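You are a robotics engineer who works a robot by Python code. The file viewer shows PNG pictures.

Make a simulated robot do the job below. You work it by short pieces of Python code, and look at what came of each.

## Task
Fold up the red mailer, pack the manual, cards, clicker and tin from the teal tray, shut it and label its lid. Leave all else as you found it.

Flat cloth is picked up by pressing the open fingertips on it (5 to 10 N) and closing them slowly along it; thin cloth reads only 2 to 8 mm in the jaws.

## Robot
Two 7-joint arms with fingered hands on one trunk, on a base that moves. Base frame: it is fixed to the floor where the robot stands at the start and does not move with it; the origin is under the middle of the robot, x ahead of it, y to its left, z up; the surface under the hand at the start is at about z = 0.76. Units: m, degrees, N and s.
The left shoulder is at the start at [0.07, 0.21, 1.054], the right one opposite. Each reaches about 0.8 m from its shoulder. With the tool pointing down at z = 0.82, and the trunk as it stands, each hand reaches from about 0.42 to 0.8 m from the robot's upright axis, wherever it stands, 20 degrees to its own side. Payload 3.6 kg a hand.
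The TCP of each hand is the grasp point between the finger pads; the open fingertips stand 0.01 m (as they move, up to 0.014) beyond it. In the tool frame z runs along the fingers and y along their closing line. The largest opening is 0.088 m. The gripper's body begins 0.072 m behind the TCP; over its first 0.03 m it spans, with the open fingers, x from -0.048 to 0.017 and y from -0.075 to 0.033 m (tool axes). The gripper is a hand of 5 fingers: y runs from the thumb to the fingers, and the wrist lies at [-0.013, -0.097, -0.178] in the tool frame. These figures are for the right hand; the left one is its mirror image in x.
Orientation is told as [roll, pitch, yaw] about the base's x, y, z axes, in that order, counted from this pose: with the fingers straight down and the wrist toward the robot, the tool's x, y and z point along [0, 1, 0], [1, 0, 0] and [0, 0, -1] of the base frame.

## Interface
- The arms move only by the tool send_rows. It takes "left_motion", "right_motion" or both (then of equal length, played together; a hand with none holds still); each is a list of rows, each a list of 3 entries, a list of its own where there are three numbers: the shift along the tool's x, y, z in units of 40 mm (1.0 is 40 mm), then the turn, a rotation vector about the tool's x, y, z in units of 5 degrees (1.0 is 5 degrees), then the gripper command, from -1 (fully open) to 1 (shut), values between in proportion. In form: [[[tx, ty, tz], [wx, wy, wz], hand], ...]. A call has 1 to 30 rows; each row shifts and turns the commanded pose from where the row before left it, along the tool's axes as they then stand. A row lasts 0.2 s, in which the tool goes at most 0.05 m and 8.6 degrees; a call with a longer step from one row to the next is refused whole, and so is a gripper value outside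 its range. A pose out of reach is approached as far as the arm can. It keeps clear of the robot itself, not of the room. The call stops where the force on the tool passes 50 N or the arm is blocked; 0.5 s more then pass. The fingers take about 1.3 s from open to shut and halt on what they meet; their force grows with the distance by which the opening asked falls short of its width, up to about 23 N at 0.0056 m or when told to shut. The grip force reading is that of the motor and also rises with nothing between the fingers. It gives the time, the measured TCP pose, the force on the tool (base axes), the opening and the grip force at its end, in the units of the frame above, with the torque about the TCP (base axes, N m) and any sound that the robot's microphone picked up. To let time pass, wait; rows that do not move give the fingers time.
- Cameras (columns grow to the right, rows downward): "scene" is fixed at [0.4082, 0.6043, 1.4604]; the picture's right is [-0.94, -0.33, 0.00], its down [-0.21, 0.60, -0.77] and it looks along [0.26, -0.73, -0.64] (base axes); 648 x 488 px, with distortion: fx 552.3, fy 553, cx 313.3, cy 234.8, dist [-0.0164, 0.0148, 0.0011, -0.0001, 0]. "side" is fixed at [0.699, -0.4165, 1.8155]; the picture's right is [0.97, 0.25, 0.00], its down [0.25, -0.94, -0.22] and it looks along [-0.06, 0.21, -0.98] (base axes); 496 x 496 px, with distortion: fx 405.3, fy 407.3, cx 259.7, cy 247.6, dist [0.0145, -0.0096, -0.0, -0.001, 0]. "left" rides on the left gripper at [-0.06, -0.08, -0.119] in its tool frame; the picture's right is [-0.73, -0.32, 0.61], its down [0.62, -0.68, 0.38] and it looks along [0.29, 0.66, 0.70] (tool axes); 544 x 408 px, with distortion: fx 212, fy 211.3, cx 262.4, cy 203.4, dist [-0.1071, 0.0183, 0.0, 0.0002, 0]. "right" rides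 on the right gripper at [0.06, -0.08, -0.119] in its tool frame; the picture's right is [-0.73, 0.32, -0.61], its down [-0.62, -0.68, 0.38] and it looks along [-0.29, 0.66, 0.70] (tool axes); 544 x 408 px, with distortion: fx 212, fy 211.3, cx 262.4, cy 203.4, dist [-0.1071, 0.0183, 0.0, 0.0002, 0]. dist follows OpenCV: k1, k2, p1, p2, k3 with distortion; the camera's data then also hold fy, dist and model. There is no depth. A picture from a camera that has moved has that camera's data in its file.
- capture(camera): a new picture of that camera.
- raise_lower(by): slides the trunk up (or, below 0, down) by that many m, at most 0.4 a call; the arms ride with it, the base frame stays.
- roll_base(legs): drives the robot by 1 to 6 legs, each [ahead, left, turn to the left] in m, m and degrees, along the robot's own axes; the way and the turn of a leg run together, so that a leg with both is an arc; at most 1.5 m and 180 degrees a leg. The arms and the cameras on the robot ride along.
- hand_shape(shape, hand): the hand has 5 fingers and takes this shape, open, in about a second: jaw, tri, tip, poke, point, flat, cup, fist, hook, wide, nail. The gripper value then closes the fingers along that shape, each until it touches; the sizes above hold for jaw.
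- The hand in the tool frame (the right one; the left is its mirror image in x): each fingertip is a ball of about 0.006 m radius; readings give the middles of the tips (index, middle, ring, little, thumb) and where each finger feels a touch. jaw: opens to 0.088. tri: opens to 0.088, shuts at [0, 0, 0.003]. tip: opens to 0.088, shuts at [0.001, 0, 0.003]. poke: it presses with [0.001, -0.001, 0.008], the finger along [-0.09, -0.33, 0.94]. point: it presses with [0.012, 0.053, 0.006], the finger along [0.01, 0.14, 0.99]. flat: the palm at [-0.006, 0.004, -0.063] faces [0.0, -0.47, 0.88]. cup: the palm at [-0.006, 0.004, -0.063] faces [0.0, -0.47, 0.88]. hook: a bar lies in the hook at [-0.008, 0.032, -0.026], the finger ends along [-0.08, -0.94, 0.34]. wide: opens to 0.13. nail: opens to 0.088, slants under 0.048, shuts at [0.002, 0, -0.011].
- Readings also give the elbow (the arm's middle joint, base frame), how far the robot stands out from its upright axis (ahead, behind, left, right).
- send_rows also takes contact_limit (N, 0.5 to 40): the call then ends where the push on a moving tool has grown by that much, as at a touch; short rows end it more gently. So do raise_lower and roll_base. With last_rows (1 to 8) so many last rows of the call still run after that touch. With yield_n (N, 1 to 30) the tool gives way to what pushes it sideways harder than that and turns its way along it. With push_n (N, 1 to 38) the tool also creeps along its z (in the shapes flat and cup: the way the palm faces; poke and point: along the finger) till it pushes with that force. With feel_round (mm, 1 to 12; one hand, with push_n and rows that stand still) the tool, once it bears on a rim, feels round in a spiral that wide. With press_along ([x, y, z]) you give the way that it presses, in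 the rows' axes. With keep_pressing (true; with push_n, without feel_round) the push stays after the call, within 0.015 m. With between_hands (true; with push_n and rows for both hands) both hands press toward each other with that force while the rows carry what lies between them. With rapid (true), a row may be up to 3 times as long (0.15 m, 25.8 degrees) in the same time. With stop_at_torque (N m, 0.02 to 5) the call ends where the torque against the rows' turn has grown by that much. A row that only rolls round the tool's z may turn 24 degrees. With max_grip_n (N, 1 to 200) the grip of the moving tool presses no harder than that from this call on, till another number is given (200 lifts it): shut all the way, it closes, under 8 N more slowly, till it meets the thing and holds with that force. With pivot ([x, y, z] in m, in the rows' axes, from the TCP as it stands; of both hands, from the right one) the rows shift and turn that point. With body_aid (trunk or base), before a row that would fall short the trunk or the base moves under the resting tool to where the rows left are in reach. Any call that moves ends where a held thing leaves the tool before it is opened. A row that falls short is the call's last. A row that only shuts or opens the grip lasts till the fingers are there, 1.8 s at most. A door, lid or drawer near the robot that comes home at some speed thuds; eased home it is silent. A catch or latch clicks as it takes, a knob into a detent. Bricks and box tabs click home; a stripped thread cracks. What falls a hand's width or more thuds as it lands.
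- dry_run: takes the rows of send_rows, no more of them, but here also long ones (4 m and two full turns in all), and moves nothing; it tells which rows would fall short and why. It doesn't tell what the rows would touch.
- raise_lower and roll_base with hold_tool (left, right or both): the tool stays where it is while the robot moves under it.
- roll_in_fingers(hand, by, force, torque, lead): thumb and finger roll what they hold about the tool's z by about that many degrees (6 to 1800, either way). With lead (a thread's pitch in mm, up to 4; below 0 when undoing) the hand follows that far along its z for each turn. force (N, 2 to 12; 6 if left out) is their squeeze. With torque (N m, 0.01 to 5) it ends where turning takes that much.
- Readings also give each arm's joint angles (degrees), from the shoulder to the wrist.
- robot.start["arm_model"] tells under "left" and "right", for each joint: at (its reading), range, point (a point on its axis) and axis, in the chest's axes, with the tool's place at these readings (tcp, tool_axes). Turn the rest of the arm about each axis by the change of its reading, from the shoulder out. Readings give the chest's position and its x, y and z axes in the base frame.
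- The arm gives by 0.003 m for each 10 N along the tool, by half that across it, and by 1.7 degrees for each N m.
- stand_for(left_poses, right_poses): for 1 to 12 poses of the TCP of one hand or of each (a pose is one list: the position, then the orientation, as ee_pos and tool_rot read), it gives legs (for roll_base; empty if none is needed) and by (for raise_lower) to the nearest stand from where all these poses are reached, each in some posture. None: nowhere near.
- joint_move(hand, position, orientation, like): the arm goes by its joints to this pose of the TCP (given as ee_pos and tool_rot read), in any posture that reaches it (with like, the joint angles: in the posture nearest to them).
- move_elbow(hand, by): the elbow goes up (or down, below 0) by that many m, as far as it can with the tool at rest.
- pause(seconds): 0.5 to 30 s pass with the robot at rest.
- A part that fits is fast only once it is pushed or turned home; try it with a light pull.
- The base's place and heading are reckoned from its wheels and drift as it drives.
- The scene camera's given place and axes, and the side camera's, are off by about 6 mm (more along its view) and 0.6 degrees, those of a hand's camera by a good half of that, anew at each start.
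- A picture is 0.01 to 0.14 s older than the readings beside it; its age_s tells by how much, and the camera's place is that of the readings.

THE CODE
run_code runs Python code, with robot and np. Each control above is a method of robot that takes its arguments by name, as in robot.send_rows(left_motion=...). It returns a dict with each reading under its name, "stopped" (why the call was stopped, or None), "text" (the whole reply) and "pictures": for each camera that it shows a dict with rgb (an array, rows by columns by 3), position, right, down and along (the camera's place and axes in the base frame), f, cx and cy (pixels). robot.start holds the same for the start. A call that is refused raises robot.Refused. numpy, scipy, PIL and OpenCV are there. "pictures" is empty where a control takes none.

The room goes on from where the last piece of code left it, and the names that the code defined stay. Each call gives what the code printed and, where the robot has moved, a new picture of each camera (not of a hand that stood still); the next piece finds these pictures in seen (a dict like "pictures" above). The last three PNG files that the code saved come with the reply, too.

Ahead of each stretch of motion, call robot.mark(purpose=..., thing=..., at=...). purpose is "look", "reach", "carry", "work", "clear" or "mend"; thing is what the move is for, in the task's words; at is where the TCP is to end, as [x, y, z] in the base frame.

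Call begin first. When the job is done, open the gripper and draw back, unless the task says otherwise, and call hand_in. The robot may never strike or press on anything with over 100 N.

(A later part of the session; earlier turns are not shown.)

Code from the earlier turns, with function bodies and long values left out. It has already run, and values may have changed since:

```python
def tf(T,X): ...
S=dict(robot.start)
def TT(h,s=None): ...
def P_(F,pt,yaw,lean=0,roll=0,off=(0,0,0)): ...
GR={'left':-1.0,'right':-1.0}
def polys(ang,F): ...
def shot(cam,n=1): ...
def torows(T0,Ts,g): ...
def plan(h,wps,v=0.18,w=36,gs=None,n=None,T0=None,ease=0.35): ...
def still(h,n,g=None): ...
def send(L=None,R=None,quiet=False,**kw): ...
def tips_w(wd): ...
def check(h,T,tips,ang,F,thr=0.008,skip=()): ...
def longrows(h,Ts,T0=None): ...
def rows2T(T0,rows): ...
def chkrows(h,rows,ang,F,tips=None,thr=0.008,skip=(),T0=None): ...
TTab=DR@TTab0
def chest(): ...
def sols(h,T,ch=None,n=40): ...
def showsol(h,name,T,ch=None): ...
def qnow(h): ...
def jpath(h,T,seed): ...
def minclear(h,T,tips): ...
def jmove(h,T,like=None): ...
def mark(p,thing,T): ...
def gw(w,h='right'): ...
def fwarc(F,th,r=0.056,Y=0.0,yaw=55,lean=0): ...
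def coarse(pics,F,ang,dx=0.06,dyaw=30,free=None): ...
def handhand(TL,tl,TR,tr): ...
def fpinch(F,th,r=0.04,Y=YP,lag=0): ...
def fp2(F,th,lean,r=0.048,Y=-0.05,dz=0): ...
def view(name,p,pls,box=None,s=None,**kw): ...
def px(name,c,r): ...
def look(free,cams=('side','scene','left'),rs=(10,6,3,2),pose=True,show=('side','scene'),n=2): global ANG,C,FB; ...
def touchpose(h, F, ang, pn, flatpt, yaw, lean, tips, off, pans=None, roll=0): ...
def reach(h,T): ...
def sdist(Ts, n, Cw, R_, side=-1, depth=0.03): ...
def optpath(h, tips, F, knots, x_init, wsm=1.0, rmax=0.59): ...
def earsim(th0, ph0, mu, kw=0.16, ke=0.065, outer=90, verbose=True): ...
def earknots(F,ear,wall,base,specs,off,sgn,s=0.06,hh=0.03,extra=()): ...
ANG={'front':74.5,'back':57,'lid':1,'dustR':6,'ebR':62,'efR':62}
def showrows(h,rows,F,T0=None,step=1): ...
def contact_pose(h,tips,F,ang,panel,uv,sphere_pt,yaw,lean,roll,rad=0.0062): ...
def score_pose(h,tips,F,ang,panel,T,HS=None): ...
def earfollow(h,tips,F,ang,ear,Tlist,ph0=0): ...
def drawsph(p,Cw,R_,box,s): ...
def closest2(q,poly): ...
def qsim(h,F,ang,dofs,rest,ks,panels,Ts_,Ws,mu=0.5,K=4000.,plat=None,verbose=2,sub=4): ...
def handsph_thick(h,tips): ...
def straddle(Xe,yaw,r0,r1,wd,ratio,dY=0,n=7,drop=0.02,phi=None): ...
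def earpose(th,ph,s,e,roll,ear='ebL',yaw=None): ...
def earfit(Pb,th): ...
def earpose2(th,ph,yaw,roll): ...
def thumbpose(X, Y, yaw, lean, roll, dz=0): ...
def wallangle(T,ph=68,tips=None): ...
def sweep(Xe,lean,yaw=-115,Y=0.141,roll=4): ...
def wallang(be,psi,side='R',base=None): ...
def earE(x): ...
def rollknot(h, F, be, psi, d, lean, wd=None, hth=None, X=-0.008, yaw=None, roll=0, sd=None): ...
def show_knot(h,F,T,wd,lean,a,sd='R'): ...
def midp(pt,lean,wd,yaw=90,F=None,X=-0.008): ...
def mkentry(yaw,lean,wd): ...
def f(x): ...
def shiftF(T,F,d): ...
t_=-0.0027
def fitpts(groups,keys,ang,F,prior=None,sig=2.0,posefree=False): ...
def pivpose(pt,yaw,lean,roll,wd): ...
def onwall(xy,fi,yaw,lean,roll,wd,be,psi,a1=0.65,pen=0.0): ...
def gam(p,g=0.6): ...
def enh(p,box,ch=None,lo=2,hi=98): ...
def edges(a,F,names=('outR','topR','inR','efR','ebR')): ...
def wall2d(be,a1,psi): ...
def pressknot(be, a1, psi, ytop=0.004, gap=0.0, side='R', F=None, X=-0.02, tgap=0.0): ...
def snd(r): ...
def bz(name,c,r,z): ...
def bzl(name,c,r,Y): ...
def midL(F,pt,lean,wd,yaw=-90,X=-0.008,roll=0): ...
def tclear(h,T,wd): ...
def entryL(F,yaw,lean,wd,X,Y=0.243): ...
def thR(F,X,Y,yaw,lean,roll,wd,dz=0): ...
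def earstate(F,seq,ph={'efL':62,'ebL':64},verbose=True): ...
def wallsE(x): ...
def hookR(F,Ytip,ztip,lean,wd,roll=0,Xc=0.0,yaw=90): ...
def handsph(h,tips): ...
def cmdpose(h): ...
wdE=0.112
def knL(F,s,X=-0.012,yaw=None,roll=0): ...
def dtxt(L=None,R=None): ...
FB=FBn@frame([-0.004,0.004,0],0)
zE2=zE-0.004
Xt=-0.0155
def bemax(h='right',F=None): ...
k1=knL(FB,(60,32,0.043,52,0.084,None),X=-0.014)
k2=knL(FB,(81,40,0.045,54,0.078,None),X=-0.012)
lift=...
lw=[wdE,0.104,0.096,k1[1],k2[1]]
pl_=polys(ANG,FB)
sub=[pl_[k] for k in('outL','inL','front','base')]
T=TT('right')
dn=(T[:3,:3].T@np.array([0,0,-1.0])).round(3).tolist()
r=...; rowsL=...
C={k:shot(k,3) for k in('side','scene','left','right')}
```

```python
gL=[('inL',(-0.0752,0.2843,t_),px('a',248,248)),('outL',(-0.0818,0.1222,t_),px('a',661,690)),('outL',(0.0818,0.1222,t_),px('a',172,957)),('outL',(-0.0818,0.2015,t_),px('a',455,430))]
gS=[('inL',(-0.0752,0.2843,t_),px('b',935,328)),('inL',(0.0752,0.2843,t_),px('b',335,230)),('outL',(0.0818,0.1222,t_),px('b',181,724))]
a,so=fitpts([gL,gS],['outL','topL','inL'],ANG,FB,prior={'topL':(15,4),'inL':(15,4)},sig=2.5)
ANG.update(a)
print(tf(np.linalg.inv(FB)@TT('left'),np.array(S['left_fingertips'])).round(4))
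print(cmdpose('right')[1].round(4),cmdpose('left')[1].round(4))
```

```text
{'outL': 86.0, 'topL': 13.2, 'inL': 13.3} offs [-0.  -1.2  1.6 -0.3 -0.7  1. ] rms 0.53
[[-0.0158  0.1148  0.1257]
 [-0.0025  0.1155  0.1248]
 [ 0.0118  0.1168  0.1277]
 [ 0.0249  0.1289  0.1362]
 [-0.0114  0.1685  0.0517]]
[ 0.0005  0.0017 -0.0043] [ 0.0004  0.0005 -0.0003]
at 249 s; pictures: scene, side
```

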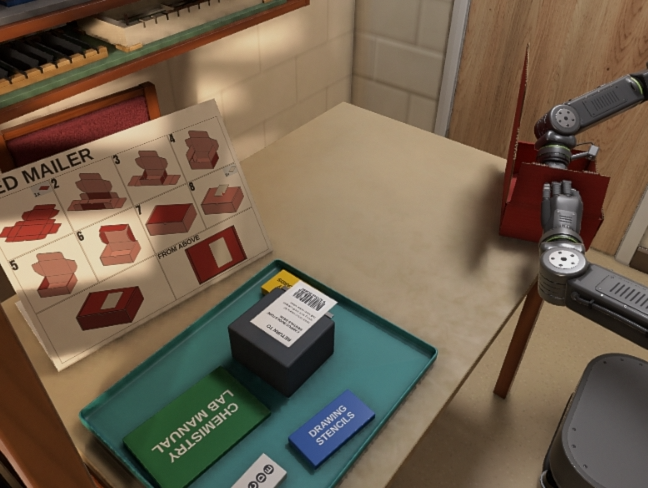

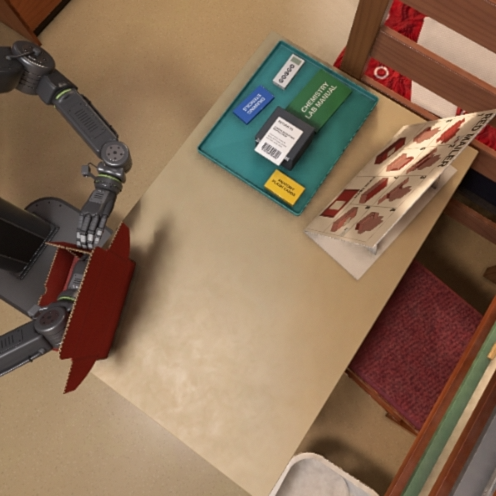

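```python
TRc=cmdpose('right')[0]; TRm=TT('right'); off=TRc[:3,3]-TRm[:3,3]
kb1=knL(FB,(66,16,0.046,52,0.08,None),X=-0.012); kb2=knL(FB,(46,5,0.046,50,0.08,None),X=-0.014)
rowsL=plan('left',[kb1[0],kb2[0]],v=0.12,gs=[gw(0.08,'left')]*2); nL=len(rowsL); print(nL)
th0=tf(np.linalg.inv(FB)@TRm,np.array(S['right_fingertips'][4])); print(th0.round(4))
n=6
wds=np.linspace(0.042,0.09,n+1); les=np.linspace(19.4,25,n+1); ros=np.linspace(3,7,n+1); Ys=np.linspace(0.0523,0.056,n+1)
Ts_=[thR(FB,Xt,Y,90,l,ro,w,0) for Y,l,ro,w in zip(Ys,les,ros,wds)]
ropen=torows(Ts_[0],Ts_[1:],[gw(min(w+0.003,0.09)) for w in wds[1:]])
Tend=rows2T(TRc,ropen)[-1]
a46=dict(ANG); a46.update(outL=46,topL=2.5,inL=2.5,efL=85,ebL=85)
print(check('right',Ts_[-1],tips_w(0.09),a46,FB,0.012,skip=('base',)))
H1=thR(FB,Xt,0.058,90,25,7,0.09,0.028); H2=thR(FB,Xt,0.04,90,24,6,0.085,0.05); H3=P_(FB,(-0.014,0.015,0.06),90,10,3); H4=P_(FB,(-0.012,-0.04,0.03),90,2,1); H5=P_(FB,(-0.012,-0.045,0.0125),90,0,0)
GR['right']=gw(0.09)
rmove=plan('right',[H1,H2,H3,H4,H5],v=[0.13,0.15,0.17,0.15,0.07],gs=[gw(x) for x in(0.09,0.085,0.055,0.034,0.03)],T0=Tend)
GR['right']=gw(0.042)
rowsR=still('right',3)+ropen+rmove; N=len(rowsR); print(N)
rowsL2=rowsL+still('left',N-nL,gw(0.08,'left'))
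showrows('right',rowsR[8:],FB,T0=rows2T(TRc,rowsR)[7])
chkrows('right',rowsR[9:],a46,FB,T0=Tend,thr=0.006)
print(dtxt(rowsL2,rowsR))
```

```text
7
[-0.0157  0.0523  0.0067]
{'efL': ('index', -1), 'ebL': ('little', -6), 'outL': ('middle', 6), 'table': ('thumb', 1)}
19
0 tcp [-0.015  0.103  0.025] mid [-0.006  0.151  0.043] th [-0.015  0.057  0.003] [  7. -25.  90.] 0.09 reach 0.518
1 tcp [-0.015  0.104  0.032] mid [-0.007  0.151  0.05 ] th [-0.015  0.057  0.01 ] [  7. -25.  90.] 0.09 reach 0.515
2 tcp [-0.015  0.104  0.051] mid [-0.007  0.152  0.069] th [-0.015  0.058  0.029] [  7. -25.  90.] 0.09 reach 0.505
3 tcp [-0.015  0.09   0.075] mid [-0.007  0.136  0.091] th [-0.016  0.045  0.053] [  6. -24.  90.] 0.086 reach 0.490
4 tcp [-0.015  0.062  0.073] mid [-0.006  0.104  0.084] th [-0.015  0.021  0.058] [  5. -19.  90.] 0.075 reach 0.480
5 tcp [-0.014  0.028  0.064] mid [-0.006  0.065  0.069] th [-0.014 -0.007  0.055] [  4. -13.  90.] 0.061 reach 0.473
6 tcp [-0.013 -0.001  0.054] mid [-0.005  0.03   0.055] th [-0.014 -0.032  0.048] [ 3. -8. 90.] 0.05 reach 0.471
7 tcp [-0.012 -0.03   0.04 ] mid [-0.003 -0.003  0.038] th [-0.012 -0.056  0.035] [ 2. -4. 90.] 0.04 reach 0.473
8 tcp [-0.012 -0.042  0.026] mid [-0.003 -0.019  0.023] th [-0.012 -0.065  0.023] [ 1. -2. 90.] 0.033 reach 0.475
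9 tcp [-0.012 -0.045  0.016] mid [-0.003 -0.023  0.013] th [-0.012 -0.067  0.013] [ 0. -0. 90.] 0.031 reach 0.477
10 tcp [-0.012 -0.045  0.012] mid [-0.003 -0.024  0.009] th [-0.012 -0.067  0.01 ] [ 0.  0. 90.] 0.03 reach 0.477
  chk right 0 {'base': ('thumb', 4), 'efL': ('index', 3), 'ebL': ('little', -2), 'table': ('thumb', 6)}
  chk right 9 {'base': ('middle', 3), 'table': ('middle', 5)}
every row is in reach
at 249 s; pictures: scene, side
```

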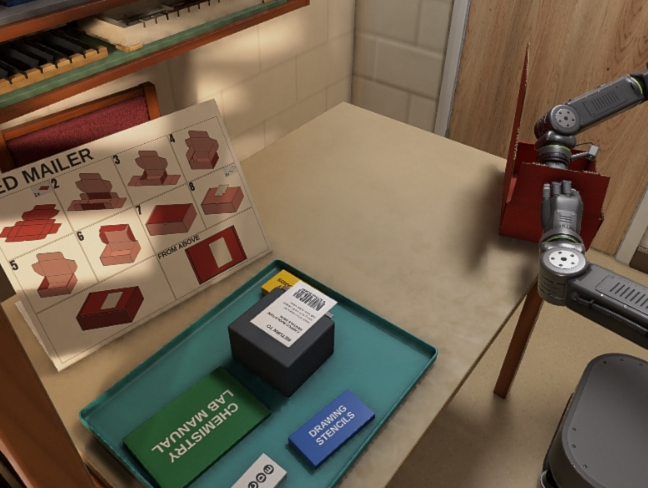

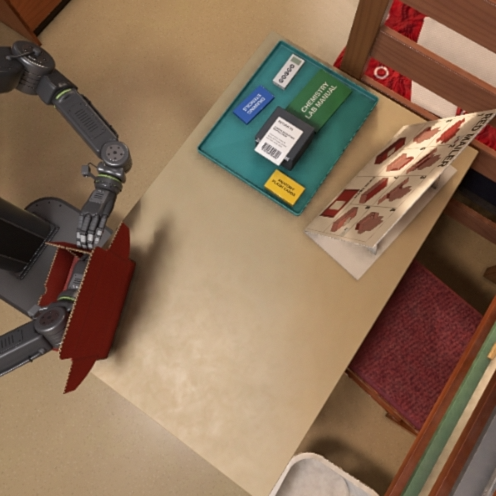

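```python
mark('reach','red mailer: floor',H5)
r=send(rowsL2,rowsR); snd(r)
if not r['stopped']:
    mark('work','red mailer: floor',H5)
    r=send(R=still('right',4),push_n=18,keep_pressing=True)
ANG.update(a46)
look(['back','outL','inL'],cams=('side','scene'),show=('side','scene'))
Ft=np.linalg.inv(TTab)@FB; print(Ft[:3,3].round(4),np.degrees(np.arctan2(Ft[1,0],Ft[0,0])))
view('c',C['right'],polys(ANG,FB),box=(60,0,420,340))
```

```text
t 253.5 stopped None
   left_ee_pos: [0.24, -0.1828, 0.8209]
   left_tool_rot: [-0.3, -50.1, -87.7]
   left_force: [0.0, -0.5, -0.5]
   left_torque: [-0.01, -0.02, -0.03]
   left_width: 0.0791
   left_grasp_force: 0.1
   left_joint angles: [-21.2, 50.2, -1.4, 94.2, 143.6, -67.6, -109.8]
   right_ee_pos: [0.2507, -0.4762, 0.7731]
   right_tool_rot: [0.2, -0.4, 91.7]
   right_force: [-0.5, 0.1, 0.4]
   right_torque: [-0.01, 0.0, -0.03]
   right_width: 0.0277
   right_grasp_force: 0.1
   right_joint angles: [60.0, 30.0, -87.3, 86.4, 98.7, -55.2, -64.0]
   left joints allow a turn about the tool's z of: [90.0, -170.0]
   right joints allow a turn about the tool's z of: [100.0, -120.0]
   stops so far: 1, the hardest at 53 N
SOUND: []
t 254.8 stopped None
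   left_force: [-0.9, -0.3, -0.5]
   right_ee_pos: [0.2513, -0.4753, 0.7727]
   right_tool_rot: [0.2, -0.1, 91.8]
   right_force: [0.5, -0.7, 18.5]
   right_mean force: [0.06, -0.89, 15.23]
   right_still pressing with: 18
   right_torque: [-0.3, 0.03, 0.0]
   right_width: 0.0316
   right_grasp_force: 0.1
   right_touch: [[0.0089, 0.0214, 0.01], [-0.007, 0.0206, 0.01], -, -, [0.004, -0.0258, 0.01]]
   right_joint angles: [59.9, 29.6, -87.2, 85.7, 98.4, -55.3, -64.1]
   right joints allow a turn about the tool's z of: [100.0, -120.0]
   stops so far: 1, the hardest at 53 N
fit n [201, 287] mad 0.33 pos [ 0.2624 -0.4379  0.7625] yaw 1.31 {'front': 85.0, 'back': 86.2, 'lid': 0.0, 'dustR': 4.0, 'ebR': 90.0, 'efR': 90.0, 'efL': 85.0, 'ebL': 85.0, 'outR': 90.0, 'topR': 90.0, 'inR': 90.0, 'outL': 41.2, 'topL': 2.5, 'inL': 9.4, 'dustL': 0.0}
[0.0707 0.1349 0.002 ] 21.188919620940602
at 255 s; pictures: scene, right, left, side, a.png, b.png, c.png
```

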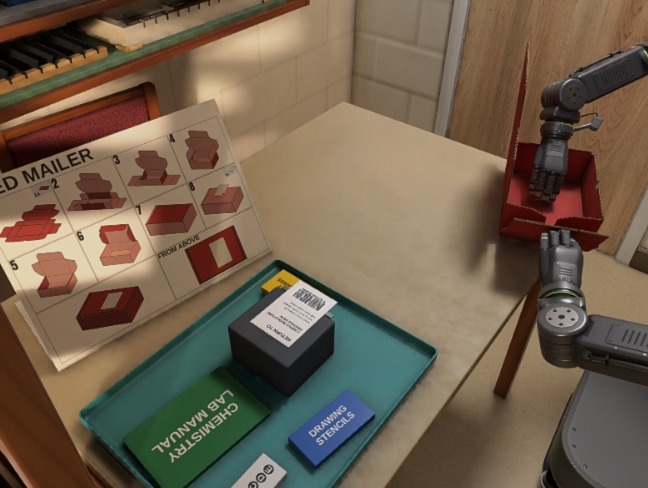

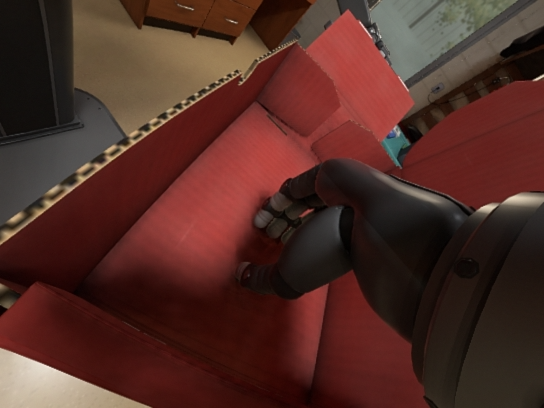

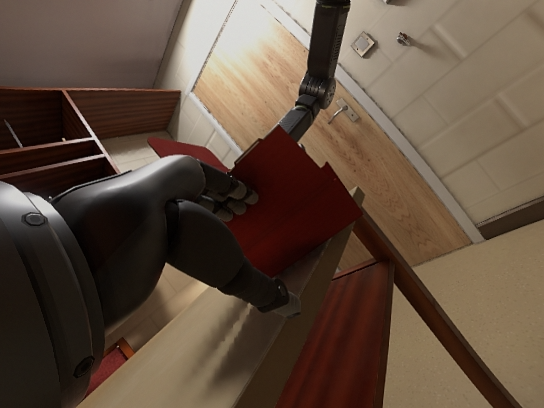

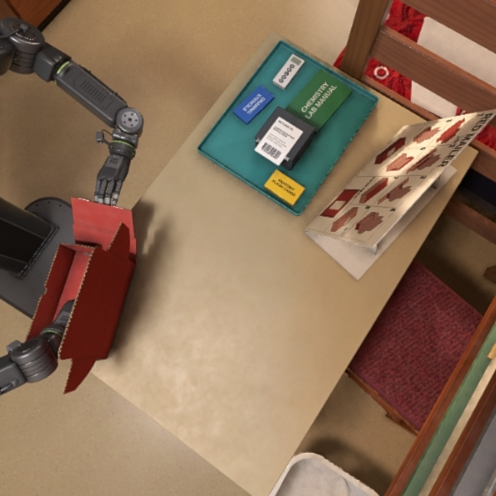

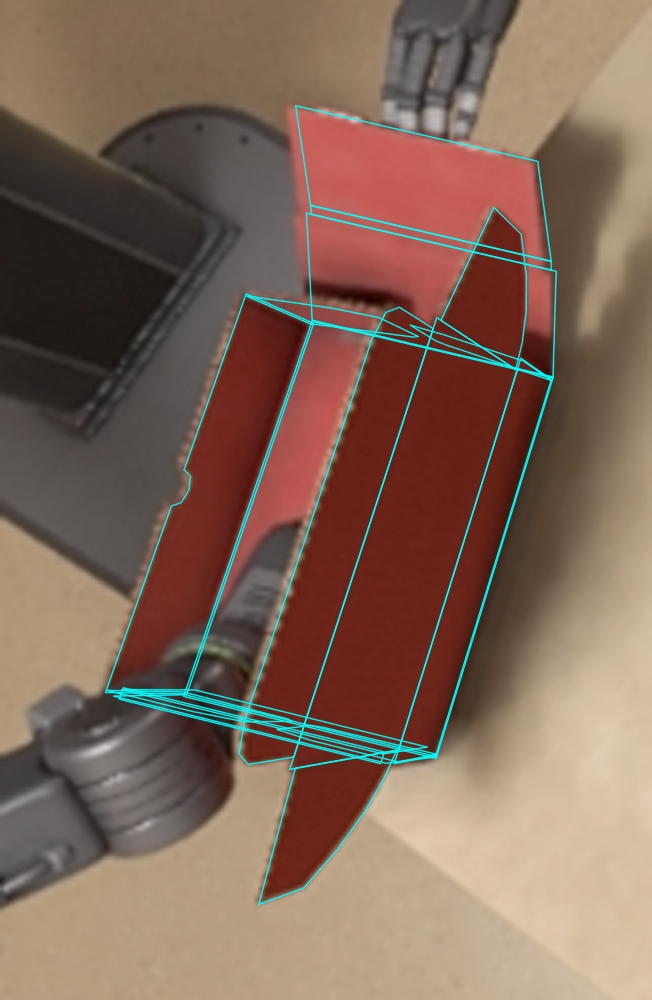

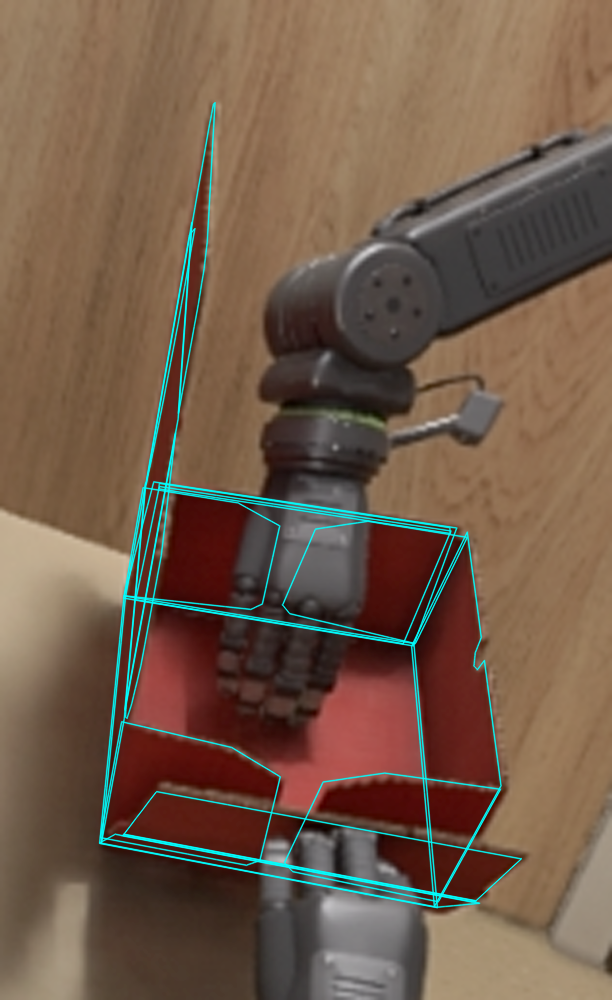

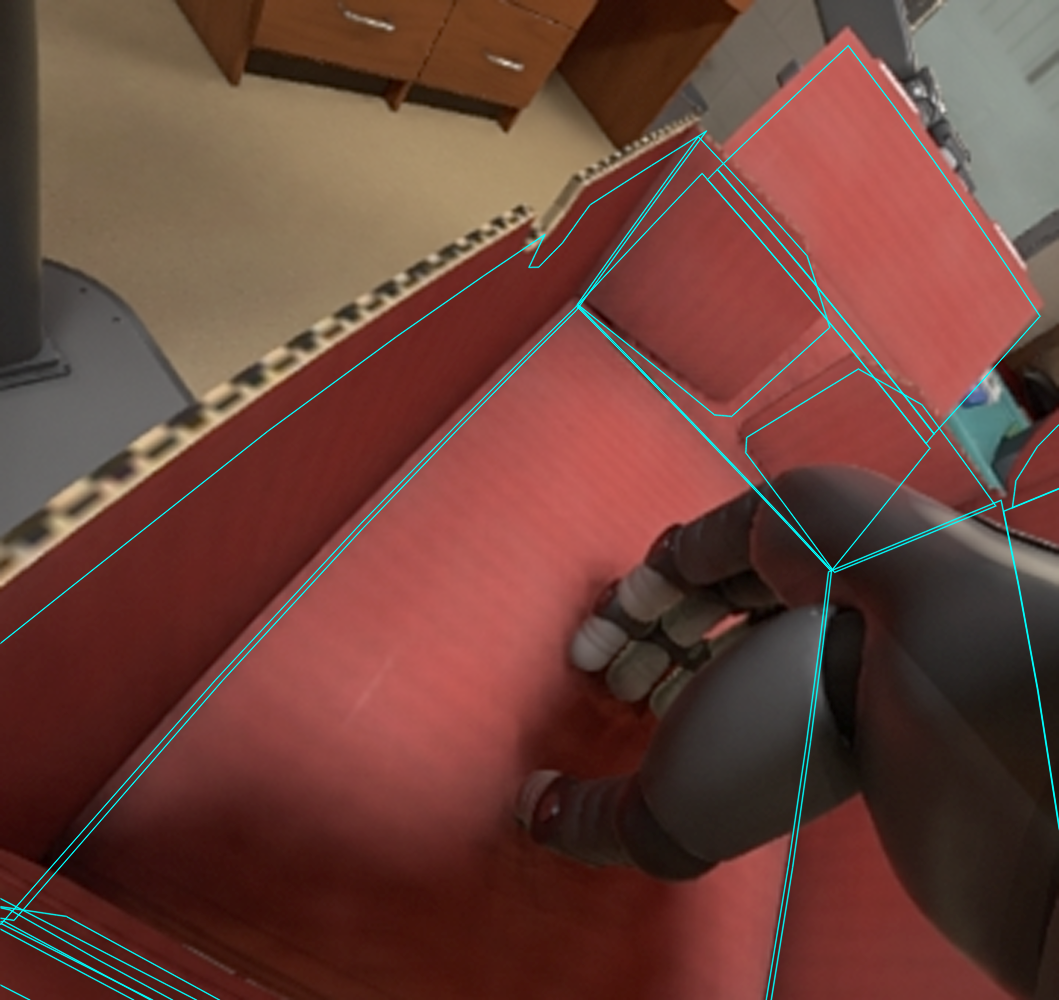

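```python
spec1=[(62,22,0.047,52,0.08,None),(80,32,0.048,54,0.078,None),(86,45,0.050,56,0.074,None),(86,62,0.051,None,None,0.058),(86,80,0.052,None,None,0.056)]
K1=[knL(FB,s,X=-0.014) for s in spec1]
for k in K1: show_knot('left',FB,*k,sd='L')
rowsL=plan('left',[k[0] for k in K1],v=[0.1,0.09,0.07,0.05,0.04],w=22,gs=[gw(k[1]+0.001,'left') for k in K1]); print(len(rowsL))
print(dtxt(L=rowsL))
mark('work','red mailer: left side wall',K1[-1][0])
r=send(L=rowsL); snd(r)
print(S['left_fingertips']); print(tf(np.linalg.inv(FB)@TT('left'),np.array(S['left_fingertips'])).round(4))
ANG.update(outL=86,topL=42,inL=38,efL=88,ebL=88)
C={k:shot(k,3) for k in('side','scene','left','right')}
pl_=polys(ANG,FB); sub=[pl_[k] for k in('outL','inL','efL','ebL','base')]
view('a',C['left'],sub[:2],box=(250,80,480,340)); view('b',C['scene'],sub); view('c',C['right'],sub,box=(200,0,420,220))
```

```text
b 62 psi  22 [-0.014  0.205  0.087] lean 52 wd 0.080 reach 0.427 {'inL': ('middle', np.float64(0.0)), 'topL': ('middle', np.float64(40.1)), 'outL': ('middle', np.float64(45.3))} {}
b 80 psi  32 [-0.014  0.153  0.096] lean 54 wd 0.078 reach 0.415 {'inL': ('middle', np.float64(0.0)), 'topL': ('thumb', np.float64(38.7)), 'outL': ('thumb', np.float64(37.6))} {}
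b 86 psi  45 [-0.014  0.125  0.093] lean 56 wd 0.074 reach 0.419 {'inL': ('middle', np.float64(0.0)), 'topL': ('thumb', np.float64(22.0)), 'outL': ('thumb', np.float64(14.2))} {}
b 86 psi  62 [-0.014  0.112  0.088] lean 53 wd 0.066 reach 0.414 {'inL': ('middle', np.float64(0.0)), 'topL': ('thumb', np.float64(11.8)), 'outL': ('thumb', np.float64(0.2))} {'efL': ('thumb', 4)}
b 86 psi  80 [-0.014  0.106  0.081] lean 41 wd 0.064 reach 0.392 {'inL': ('middle', np.float64(-0.0)), 'topL': ('thumb', np.float64(10.1)), 'outL': ('thumb', np.float64(0.2))} {'efL': ('thumb', 4)}
14
every row is in reach
t 258.2 stopped None
   left_ee_pos: [0.2434, -0.3322, 0.8434]
   left_tool_rot: [0.2, -41.0, -89.1]
   left_force: [0.3, 0.4, 2.0]
   left_torque: [-0.07, 0.0, 0.04]
   left_width: 0.0654
   left_grasp_force: 0.1
   left_touch: [-, [0.0074, 0.0423, 0.01], -, -, -]
   left_joint angles: [-0.2, 50.1, -26.5, 110.7, 121.4, -39.7, -84.5]
   right_force: [-1.0, -0.9, 18.0]
   left joints allow a turn about the tool's z of: [240.0, -30.0]
   stops so far: 1, the hardest at 53 N
SOUND: []
[[-0.0054, 0.0391, 0.0027], [0.0087, 0.0411, 0.0043], [0.0234, 0.0392, -0.0006], [0.0354, 0.0374, -0.0112], [0.0, -0.0393, 0.0024]]
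[[-0.0222  0.0749  0.1045]
 [-0.0081  0.0723  0.1046]
 [ 0.0066  0.0768  0.1071]
 [ 0.0186  0.0851  0.114 ]
 [-0.0164  0.1342  0.0533]]
at 258 s; pictures: scene, left, side, a.png, b.png, c.png
```

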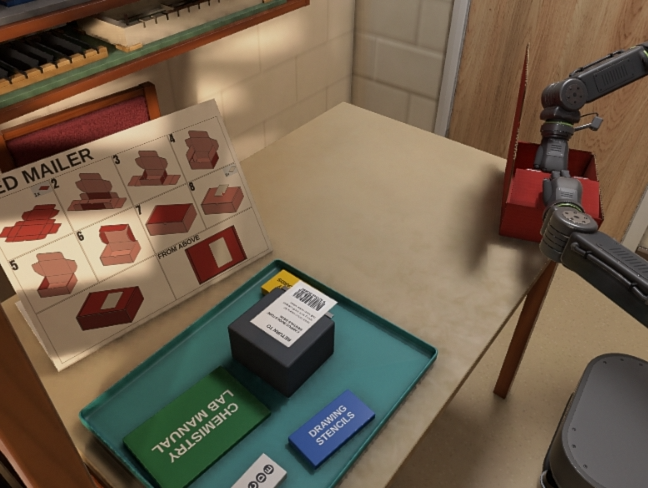

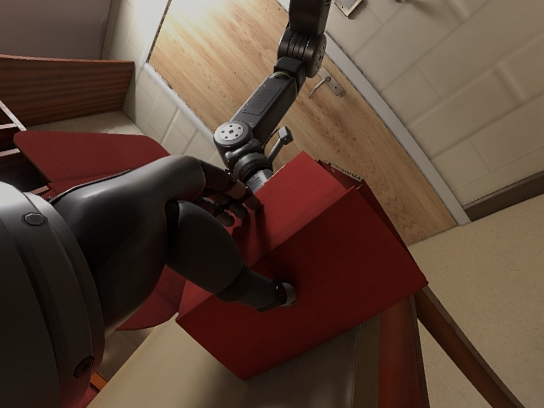

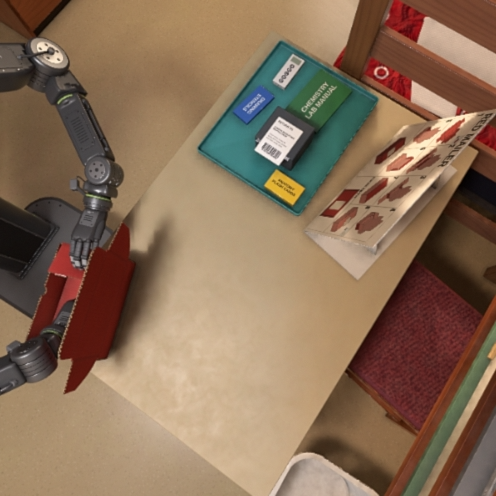

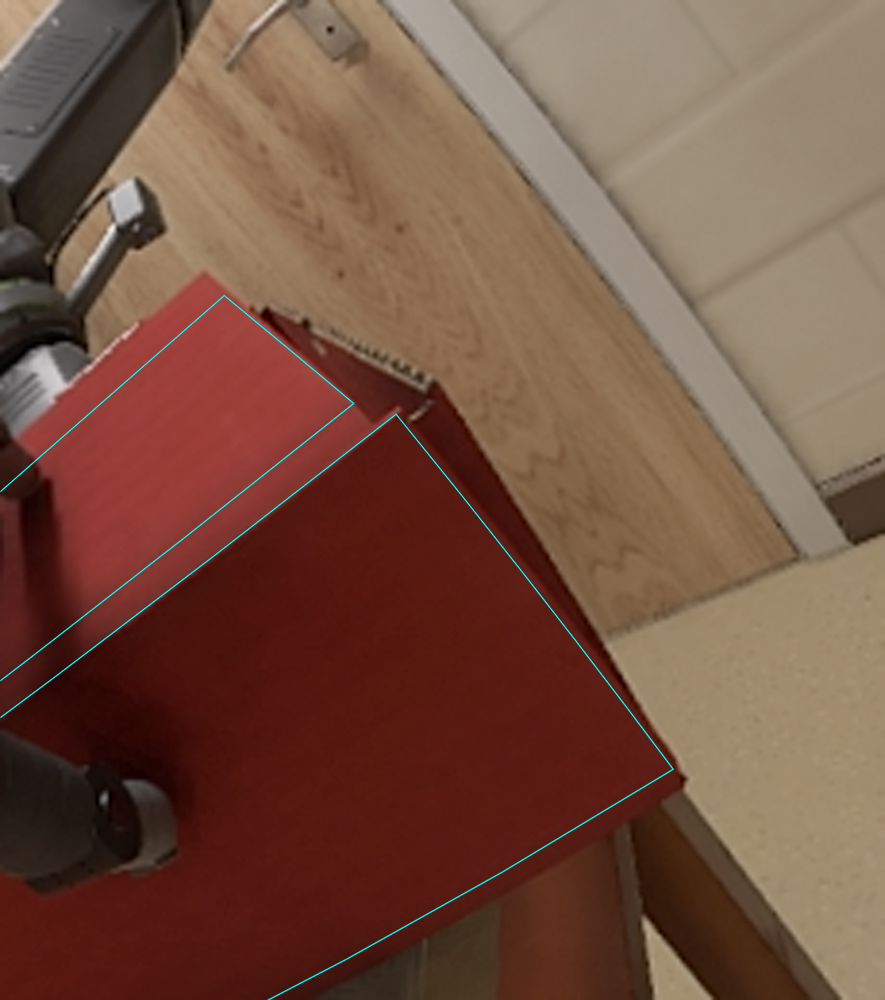

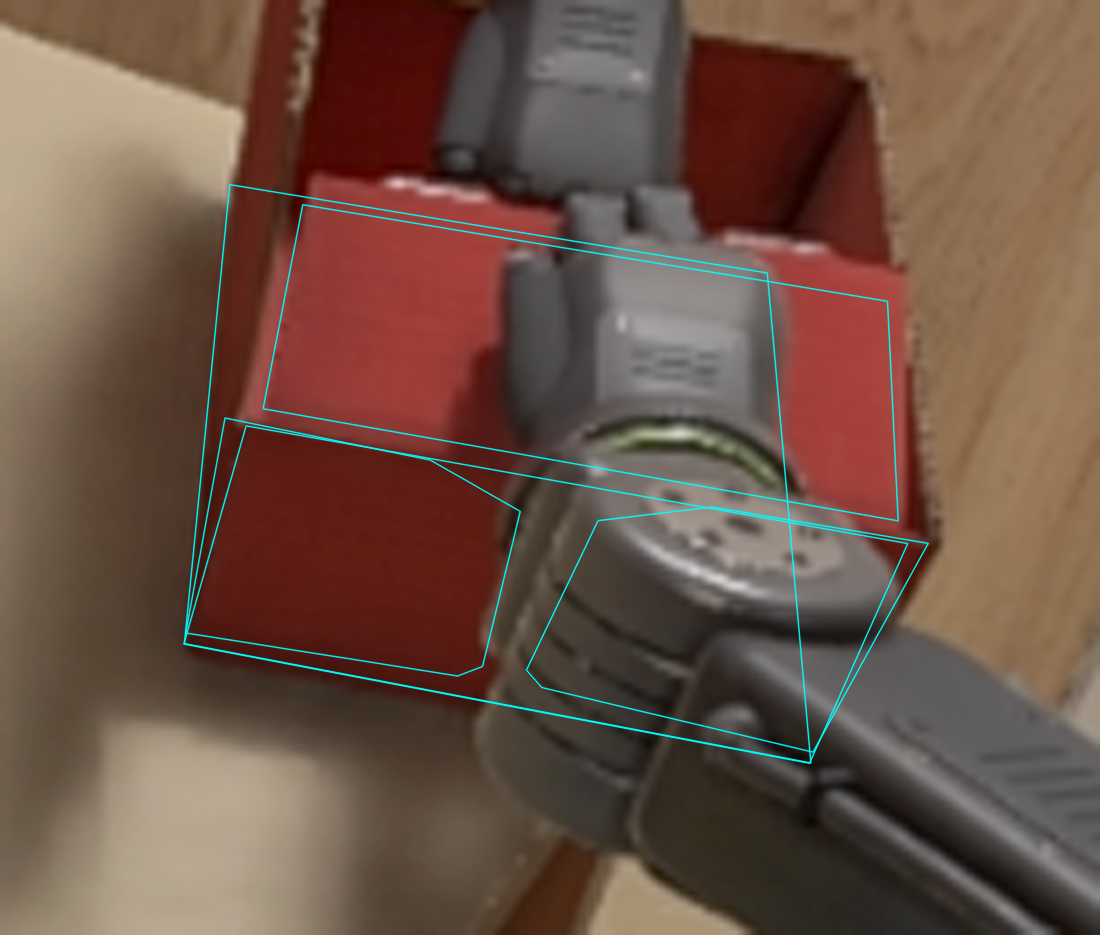

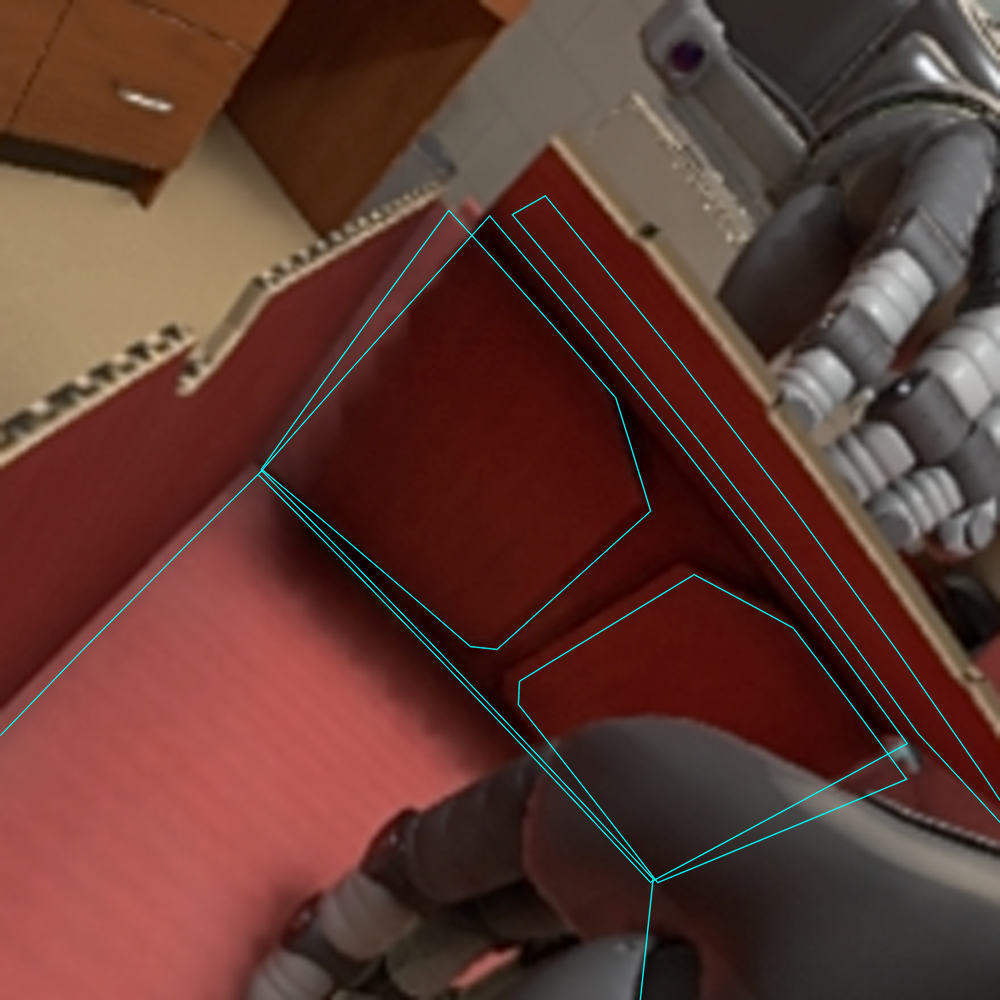

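```python
spec2=[(86,100,0.054,None,None,0.052),(86,120,0.057,None,None,0.043),(86,140,0.061,None,None,0.030),(87,157,0.064,None,None,0.018)]
K2=[knL(FB,s,X=-0.014) for s in spec2]
for k in K2: show_knot('left',FB,*k,sd='L'); print('   hh',handhand(k[0],tips_w(k[1]),TT('right'),np.array(S['right_fingertips'])))
rowsL=plan('left',[k[0] for k in K2],v=0.024,w=18,gs=[gw(k[1]+0.002,'left') for k in K2]); print(len(rowsL))
showrows('left',rowsL,FB,step=2)
Tfin=P_(FB,(-0.014,0.1185,0.020),-90,3)
print(dtxt(L=rowsL+torows(K2[-1][0],[Tfin],1)))
```

```text
b 86 psi 100 [-0.014  0.102  0.069] lean 29 wd 0.062 reach 0.375 {'inL': ('middle', np.float64(0.0)), 'topL': ('thumb', np.float64(7.6)), 'outL': ('thumb', np.float64(0.3))} {'efL': ('thumb', 4)}
   hh (62, 'middle', 'palm')
b 86 psi 120 [-0.014  0.101  0.055] lean 20 wd 0.057 reach 0.370 {'inL': ('thumb', np.float64(-3.6)), 'topL': ('thumb', np.float64(6.2)), 'outL': ('thumb', np.float64(0.4))} {'efL': ('thumb', 3)}
   hh (53, 'middle', 'middleP')
b 86 psi 140 [-0.014  0.104  0.038] lean 14 wd 0.048 reach 0.374 {'inL': ('thumb', np.float64(-36.5)), 'topL': ('thumbP', np.float64(3.8)), 'outL': ('thumb', np.float64(0.5))} {'efL': ('thumb', 3)}
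   hh (52, 'middle', 'middleP')
b 87 psi 157 [-0.014  0.109  0.024] lean 12 wd 0.035 reach 0.379 {'inL': ('thumbP', np.float64(-41.1)), 'topL': ('thumbP', np.float64(5.6)), 'outL': ('littleP', np.float64(-5.1))} {'efL': ('thumb', 2)}
   hh (53, 'middleP', 'middleP')
15
0 tcp [-0.016  0.106  0.08 ] mid [-0.007  0.074  0.103] th [-0.016  0.135  0.054] [  0. -40. -90.] 0.065 reach 0.388
2 tcp [-0.014  0.103  0.074] mid [-0.006  0.07   0.093] th [-0.014  0.134  0.052] [  0. -33. -90.] 0.064 reach 0.380
4 tcp [-0.014  0.102  0.066] mid [-0.005  0.067  0.081] th [-0.014  0.135  0.048] [  0. -27. -90.] 0.062 reach 0.373
6 tcp [-0.014  0.101  0.057] mid [-0.005  0.067  0.067] th [-0.014  0.134  0.042] [  0. -21. -90.] 0.06 reach 0.371
8 tcp [-0.014  0.102  0.047] mid [-0.005  0.069  0.054] th [-0.014  0.134  0.035] [  0. -17. -90.] 0.055 reach 0.372
10 tcp [-0.014  0.104  0.038] mid [-0.005  0.073  0.042] th [-0.014  0.133  0.028] [  0. -14. -90.] 0.05 reach 0.374
12 tcp [-0.014  0.106  0.029] mid [-0.005  0.08   0.032] th [-0.014  0.133  0.02 ] [  0. -13. -90.] 0.041 reach 0.377
14 tcp [-0.014  0.109  0.024] mid [-0.005  0.084  0.026] th [-0.014  0.132  0.016] [  0. -12. -90.] 0.037 reach 0.379
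every row is in reach
at 258 s; pictures: scene, side
```

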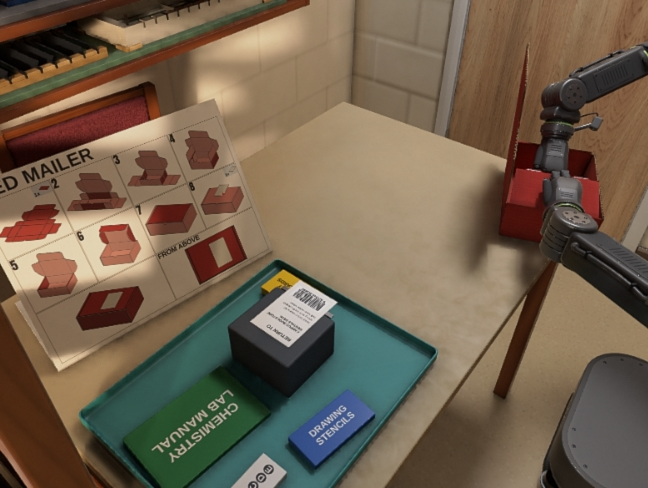

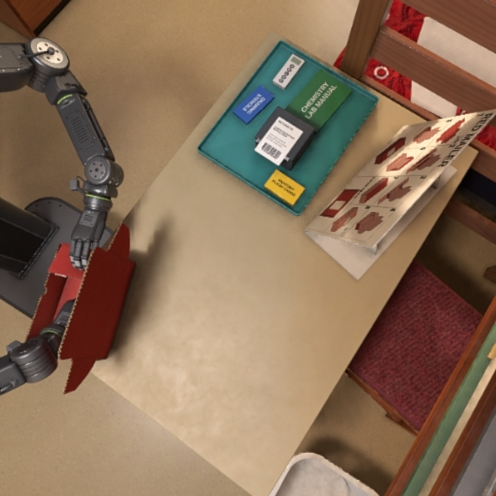

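```python
mark('work','red mailer: left inner wall',K2[-1][0])
r=send(L=rowsL,contact_limit=10,max_grip_n=8); snd(r)
print(S['left_fingertips']); print(tf(np.linalg.inv(FB)@TT('left'),np.array(S['left_fingertips'])).round(4))
ANG.update(outL=87,topL=80,inL=77,efL=89,ebL=89)
C={k:shot(k,3) for k in('side','scene','left','right')}
pl_=polys(ANG,FB); sub=[pl_[k] for k in('outL','inL','base')]
view('a',C['left'],[],box=(250,80,480,340)); view('c',C['right'],[],box=(220,10,420,210))
```

```text
t 262.0 stopped None
   left_ee_pos: [0.2476, -0.3303, 0.7875]
   left_tool_rot: [0.0, -11.7, -88.5]
   left_force: [-1.2, 0.5, 3.1]
   left_torque: [0.0, 0.01, -0.05]
   left_width: 0.0349
   left_grasp_force: 1.4
   left_touch: [[-0.0054, 0.0196, 0.0038], -, -, -, [0.0006, -0.0175, 0.0034]]
   left_joint angles: [20.6, 53.7, -50.2, 113.4, 77.1, -41.3, -38.2]
   right_force: [-0.3, -5.3, 17.7]
   left joints allow a turn about the tool's z of: [220.0, -90.0]
   stops so far: 1, the hardest at 53 N
SOUND: []
[[-0.0052, 0.0233, 0.0029], [0.0086, 0.0237, 0.0028], [0.0225, 0.0271, 0.0005], [0.0366, 0.021, -0.0108], [0.0001, -0.0232, 0.003]]
[[-0.0175  0.0845  0.0269]
 [-0.0037  0.0842  0.0271]
 [ 0.0102  0.0814  0.03  ]
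 [ 0.0243  0.0897  0.0398]
 [-0.0123  0.1301  0.0174]]
at 262 s; pictures: scene, right, left, side, a.png, c.png
```

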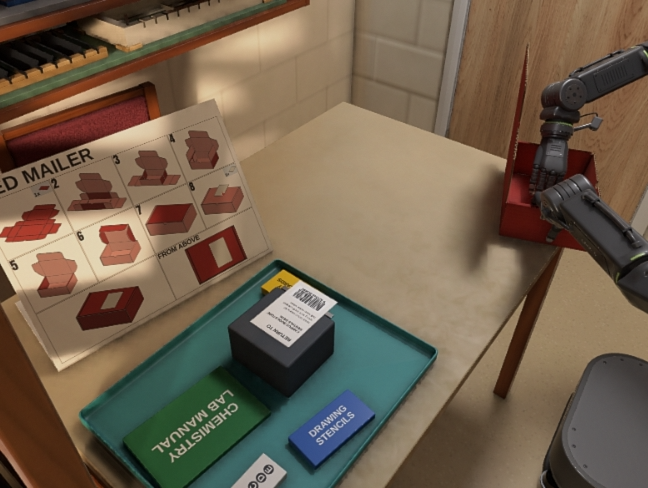

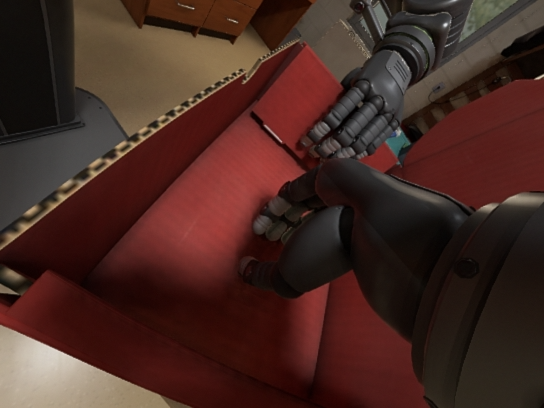

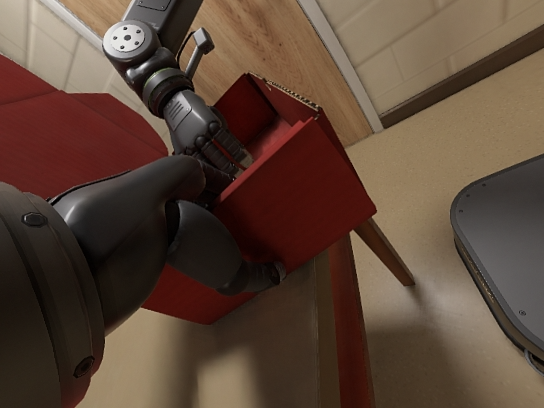

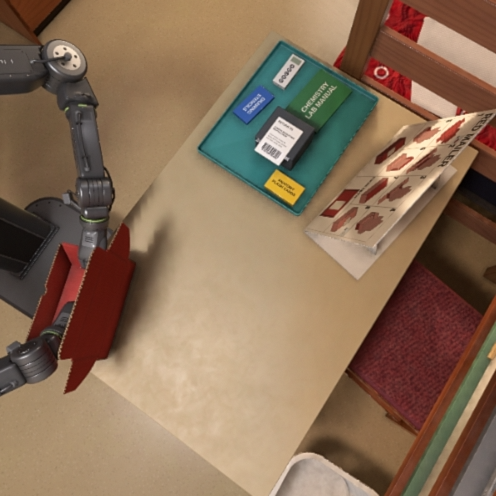

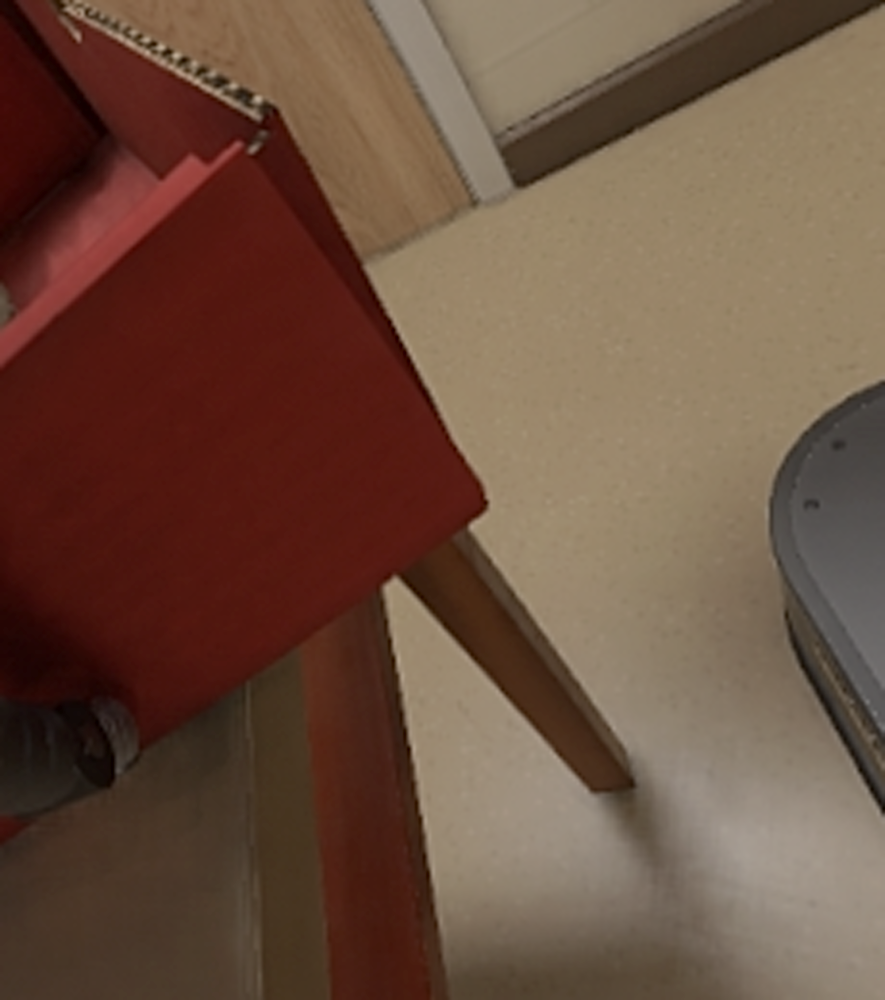

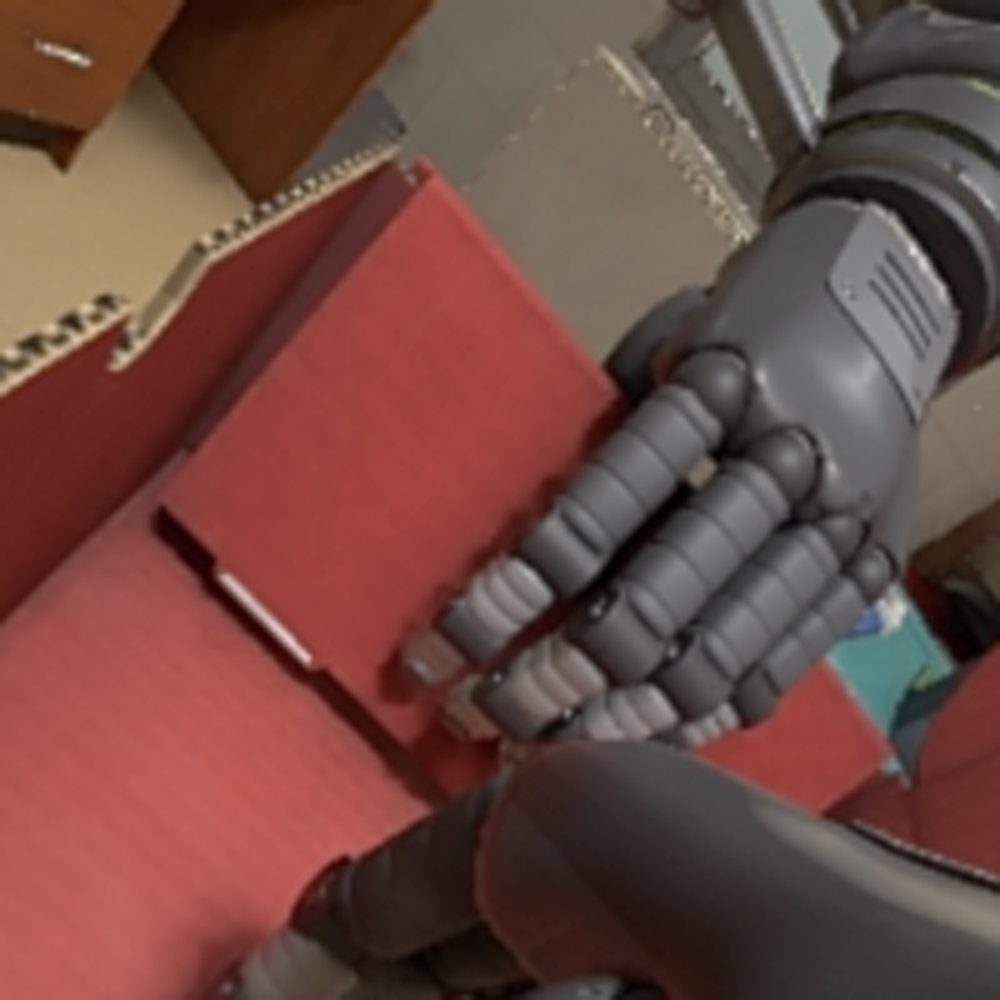

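```python
w1=P_(FB,(-0.013,0.113,0.0205),-90,8); w2=P_(FB,(-0.013,0.1175,0.0235),-90,4)
rowsL=plan('left',[w1,w2],v=0.014,w=12,gs=[gw(0.021,'left'),gw(0.006,'left')])+still('left',3,1.0); print(len(rowsL))
mark('work','red mailer: left inner wall',w2)
r=send(L=rowsL,max_grip_n=200); snd(r)
print(S['left_fingertips']); print(tf(np.linalg.inv(FB)@TT('left'),np.array(S['left_fingertips'])).round(4))
C={k:shot(k,3) for k in('left','right')}
view('a',C['left'],[],box=(200,60,400,280)); view('c',C['right'],[],box=(220,10,420,210))
```

```text
10
t 265.1 stopped None
   left_ee_pos: [0.2479, -0.3172, 0.7823]
   left_tool_rot: [0.0, -4.4, -88.6]
   left_force: [0.7, 7.6, -0.9]
   left_mean force: [0.68, 2.13, -0.12]
   left_torque: [0.0, -0.01, 0.01]
   left_width: 0.0122
   left_grasp_force: 23.1
   left_touch: [[-0.0048, 0.0048, 0.0017], [0.0092, 0.0053, -0.0006], -, -, [0.0002, -0.0044, 0.0007]]
   left_joint angles: [23.3, 53.3, -51.8, 114.7, 69.7, -48.3, -30.5]
   right_force: [-0.9, -1.4, 17.9]
   left joints allow a turn about the tool's z of: [190.0, -70.0]
   stops so far: 1, the hardest at 53 N
SOUND: []
[[-0.0051, 0.009, 0.0009], [0.0087, 0.0098, 0.0012], [0.0232, 0.0103, -0.0011], [0.0357, 0.0129, -0.0116], [0.0004, -0.0083, 0.0007]]
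[[-0.0168  0.112   0.0196]
 [-0.003   0.1112  0.0194]
 [ 0.0115  0.1109  0.0217]
 [ 0.024   0.1091  0.0324]
 [-0.0114  0.1293  0.0185]]
at 265 s; pictures: scene, left, side, a.png, c.png
```

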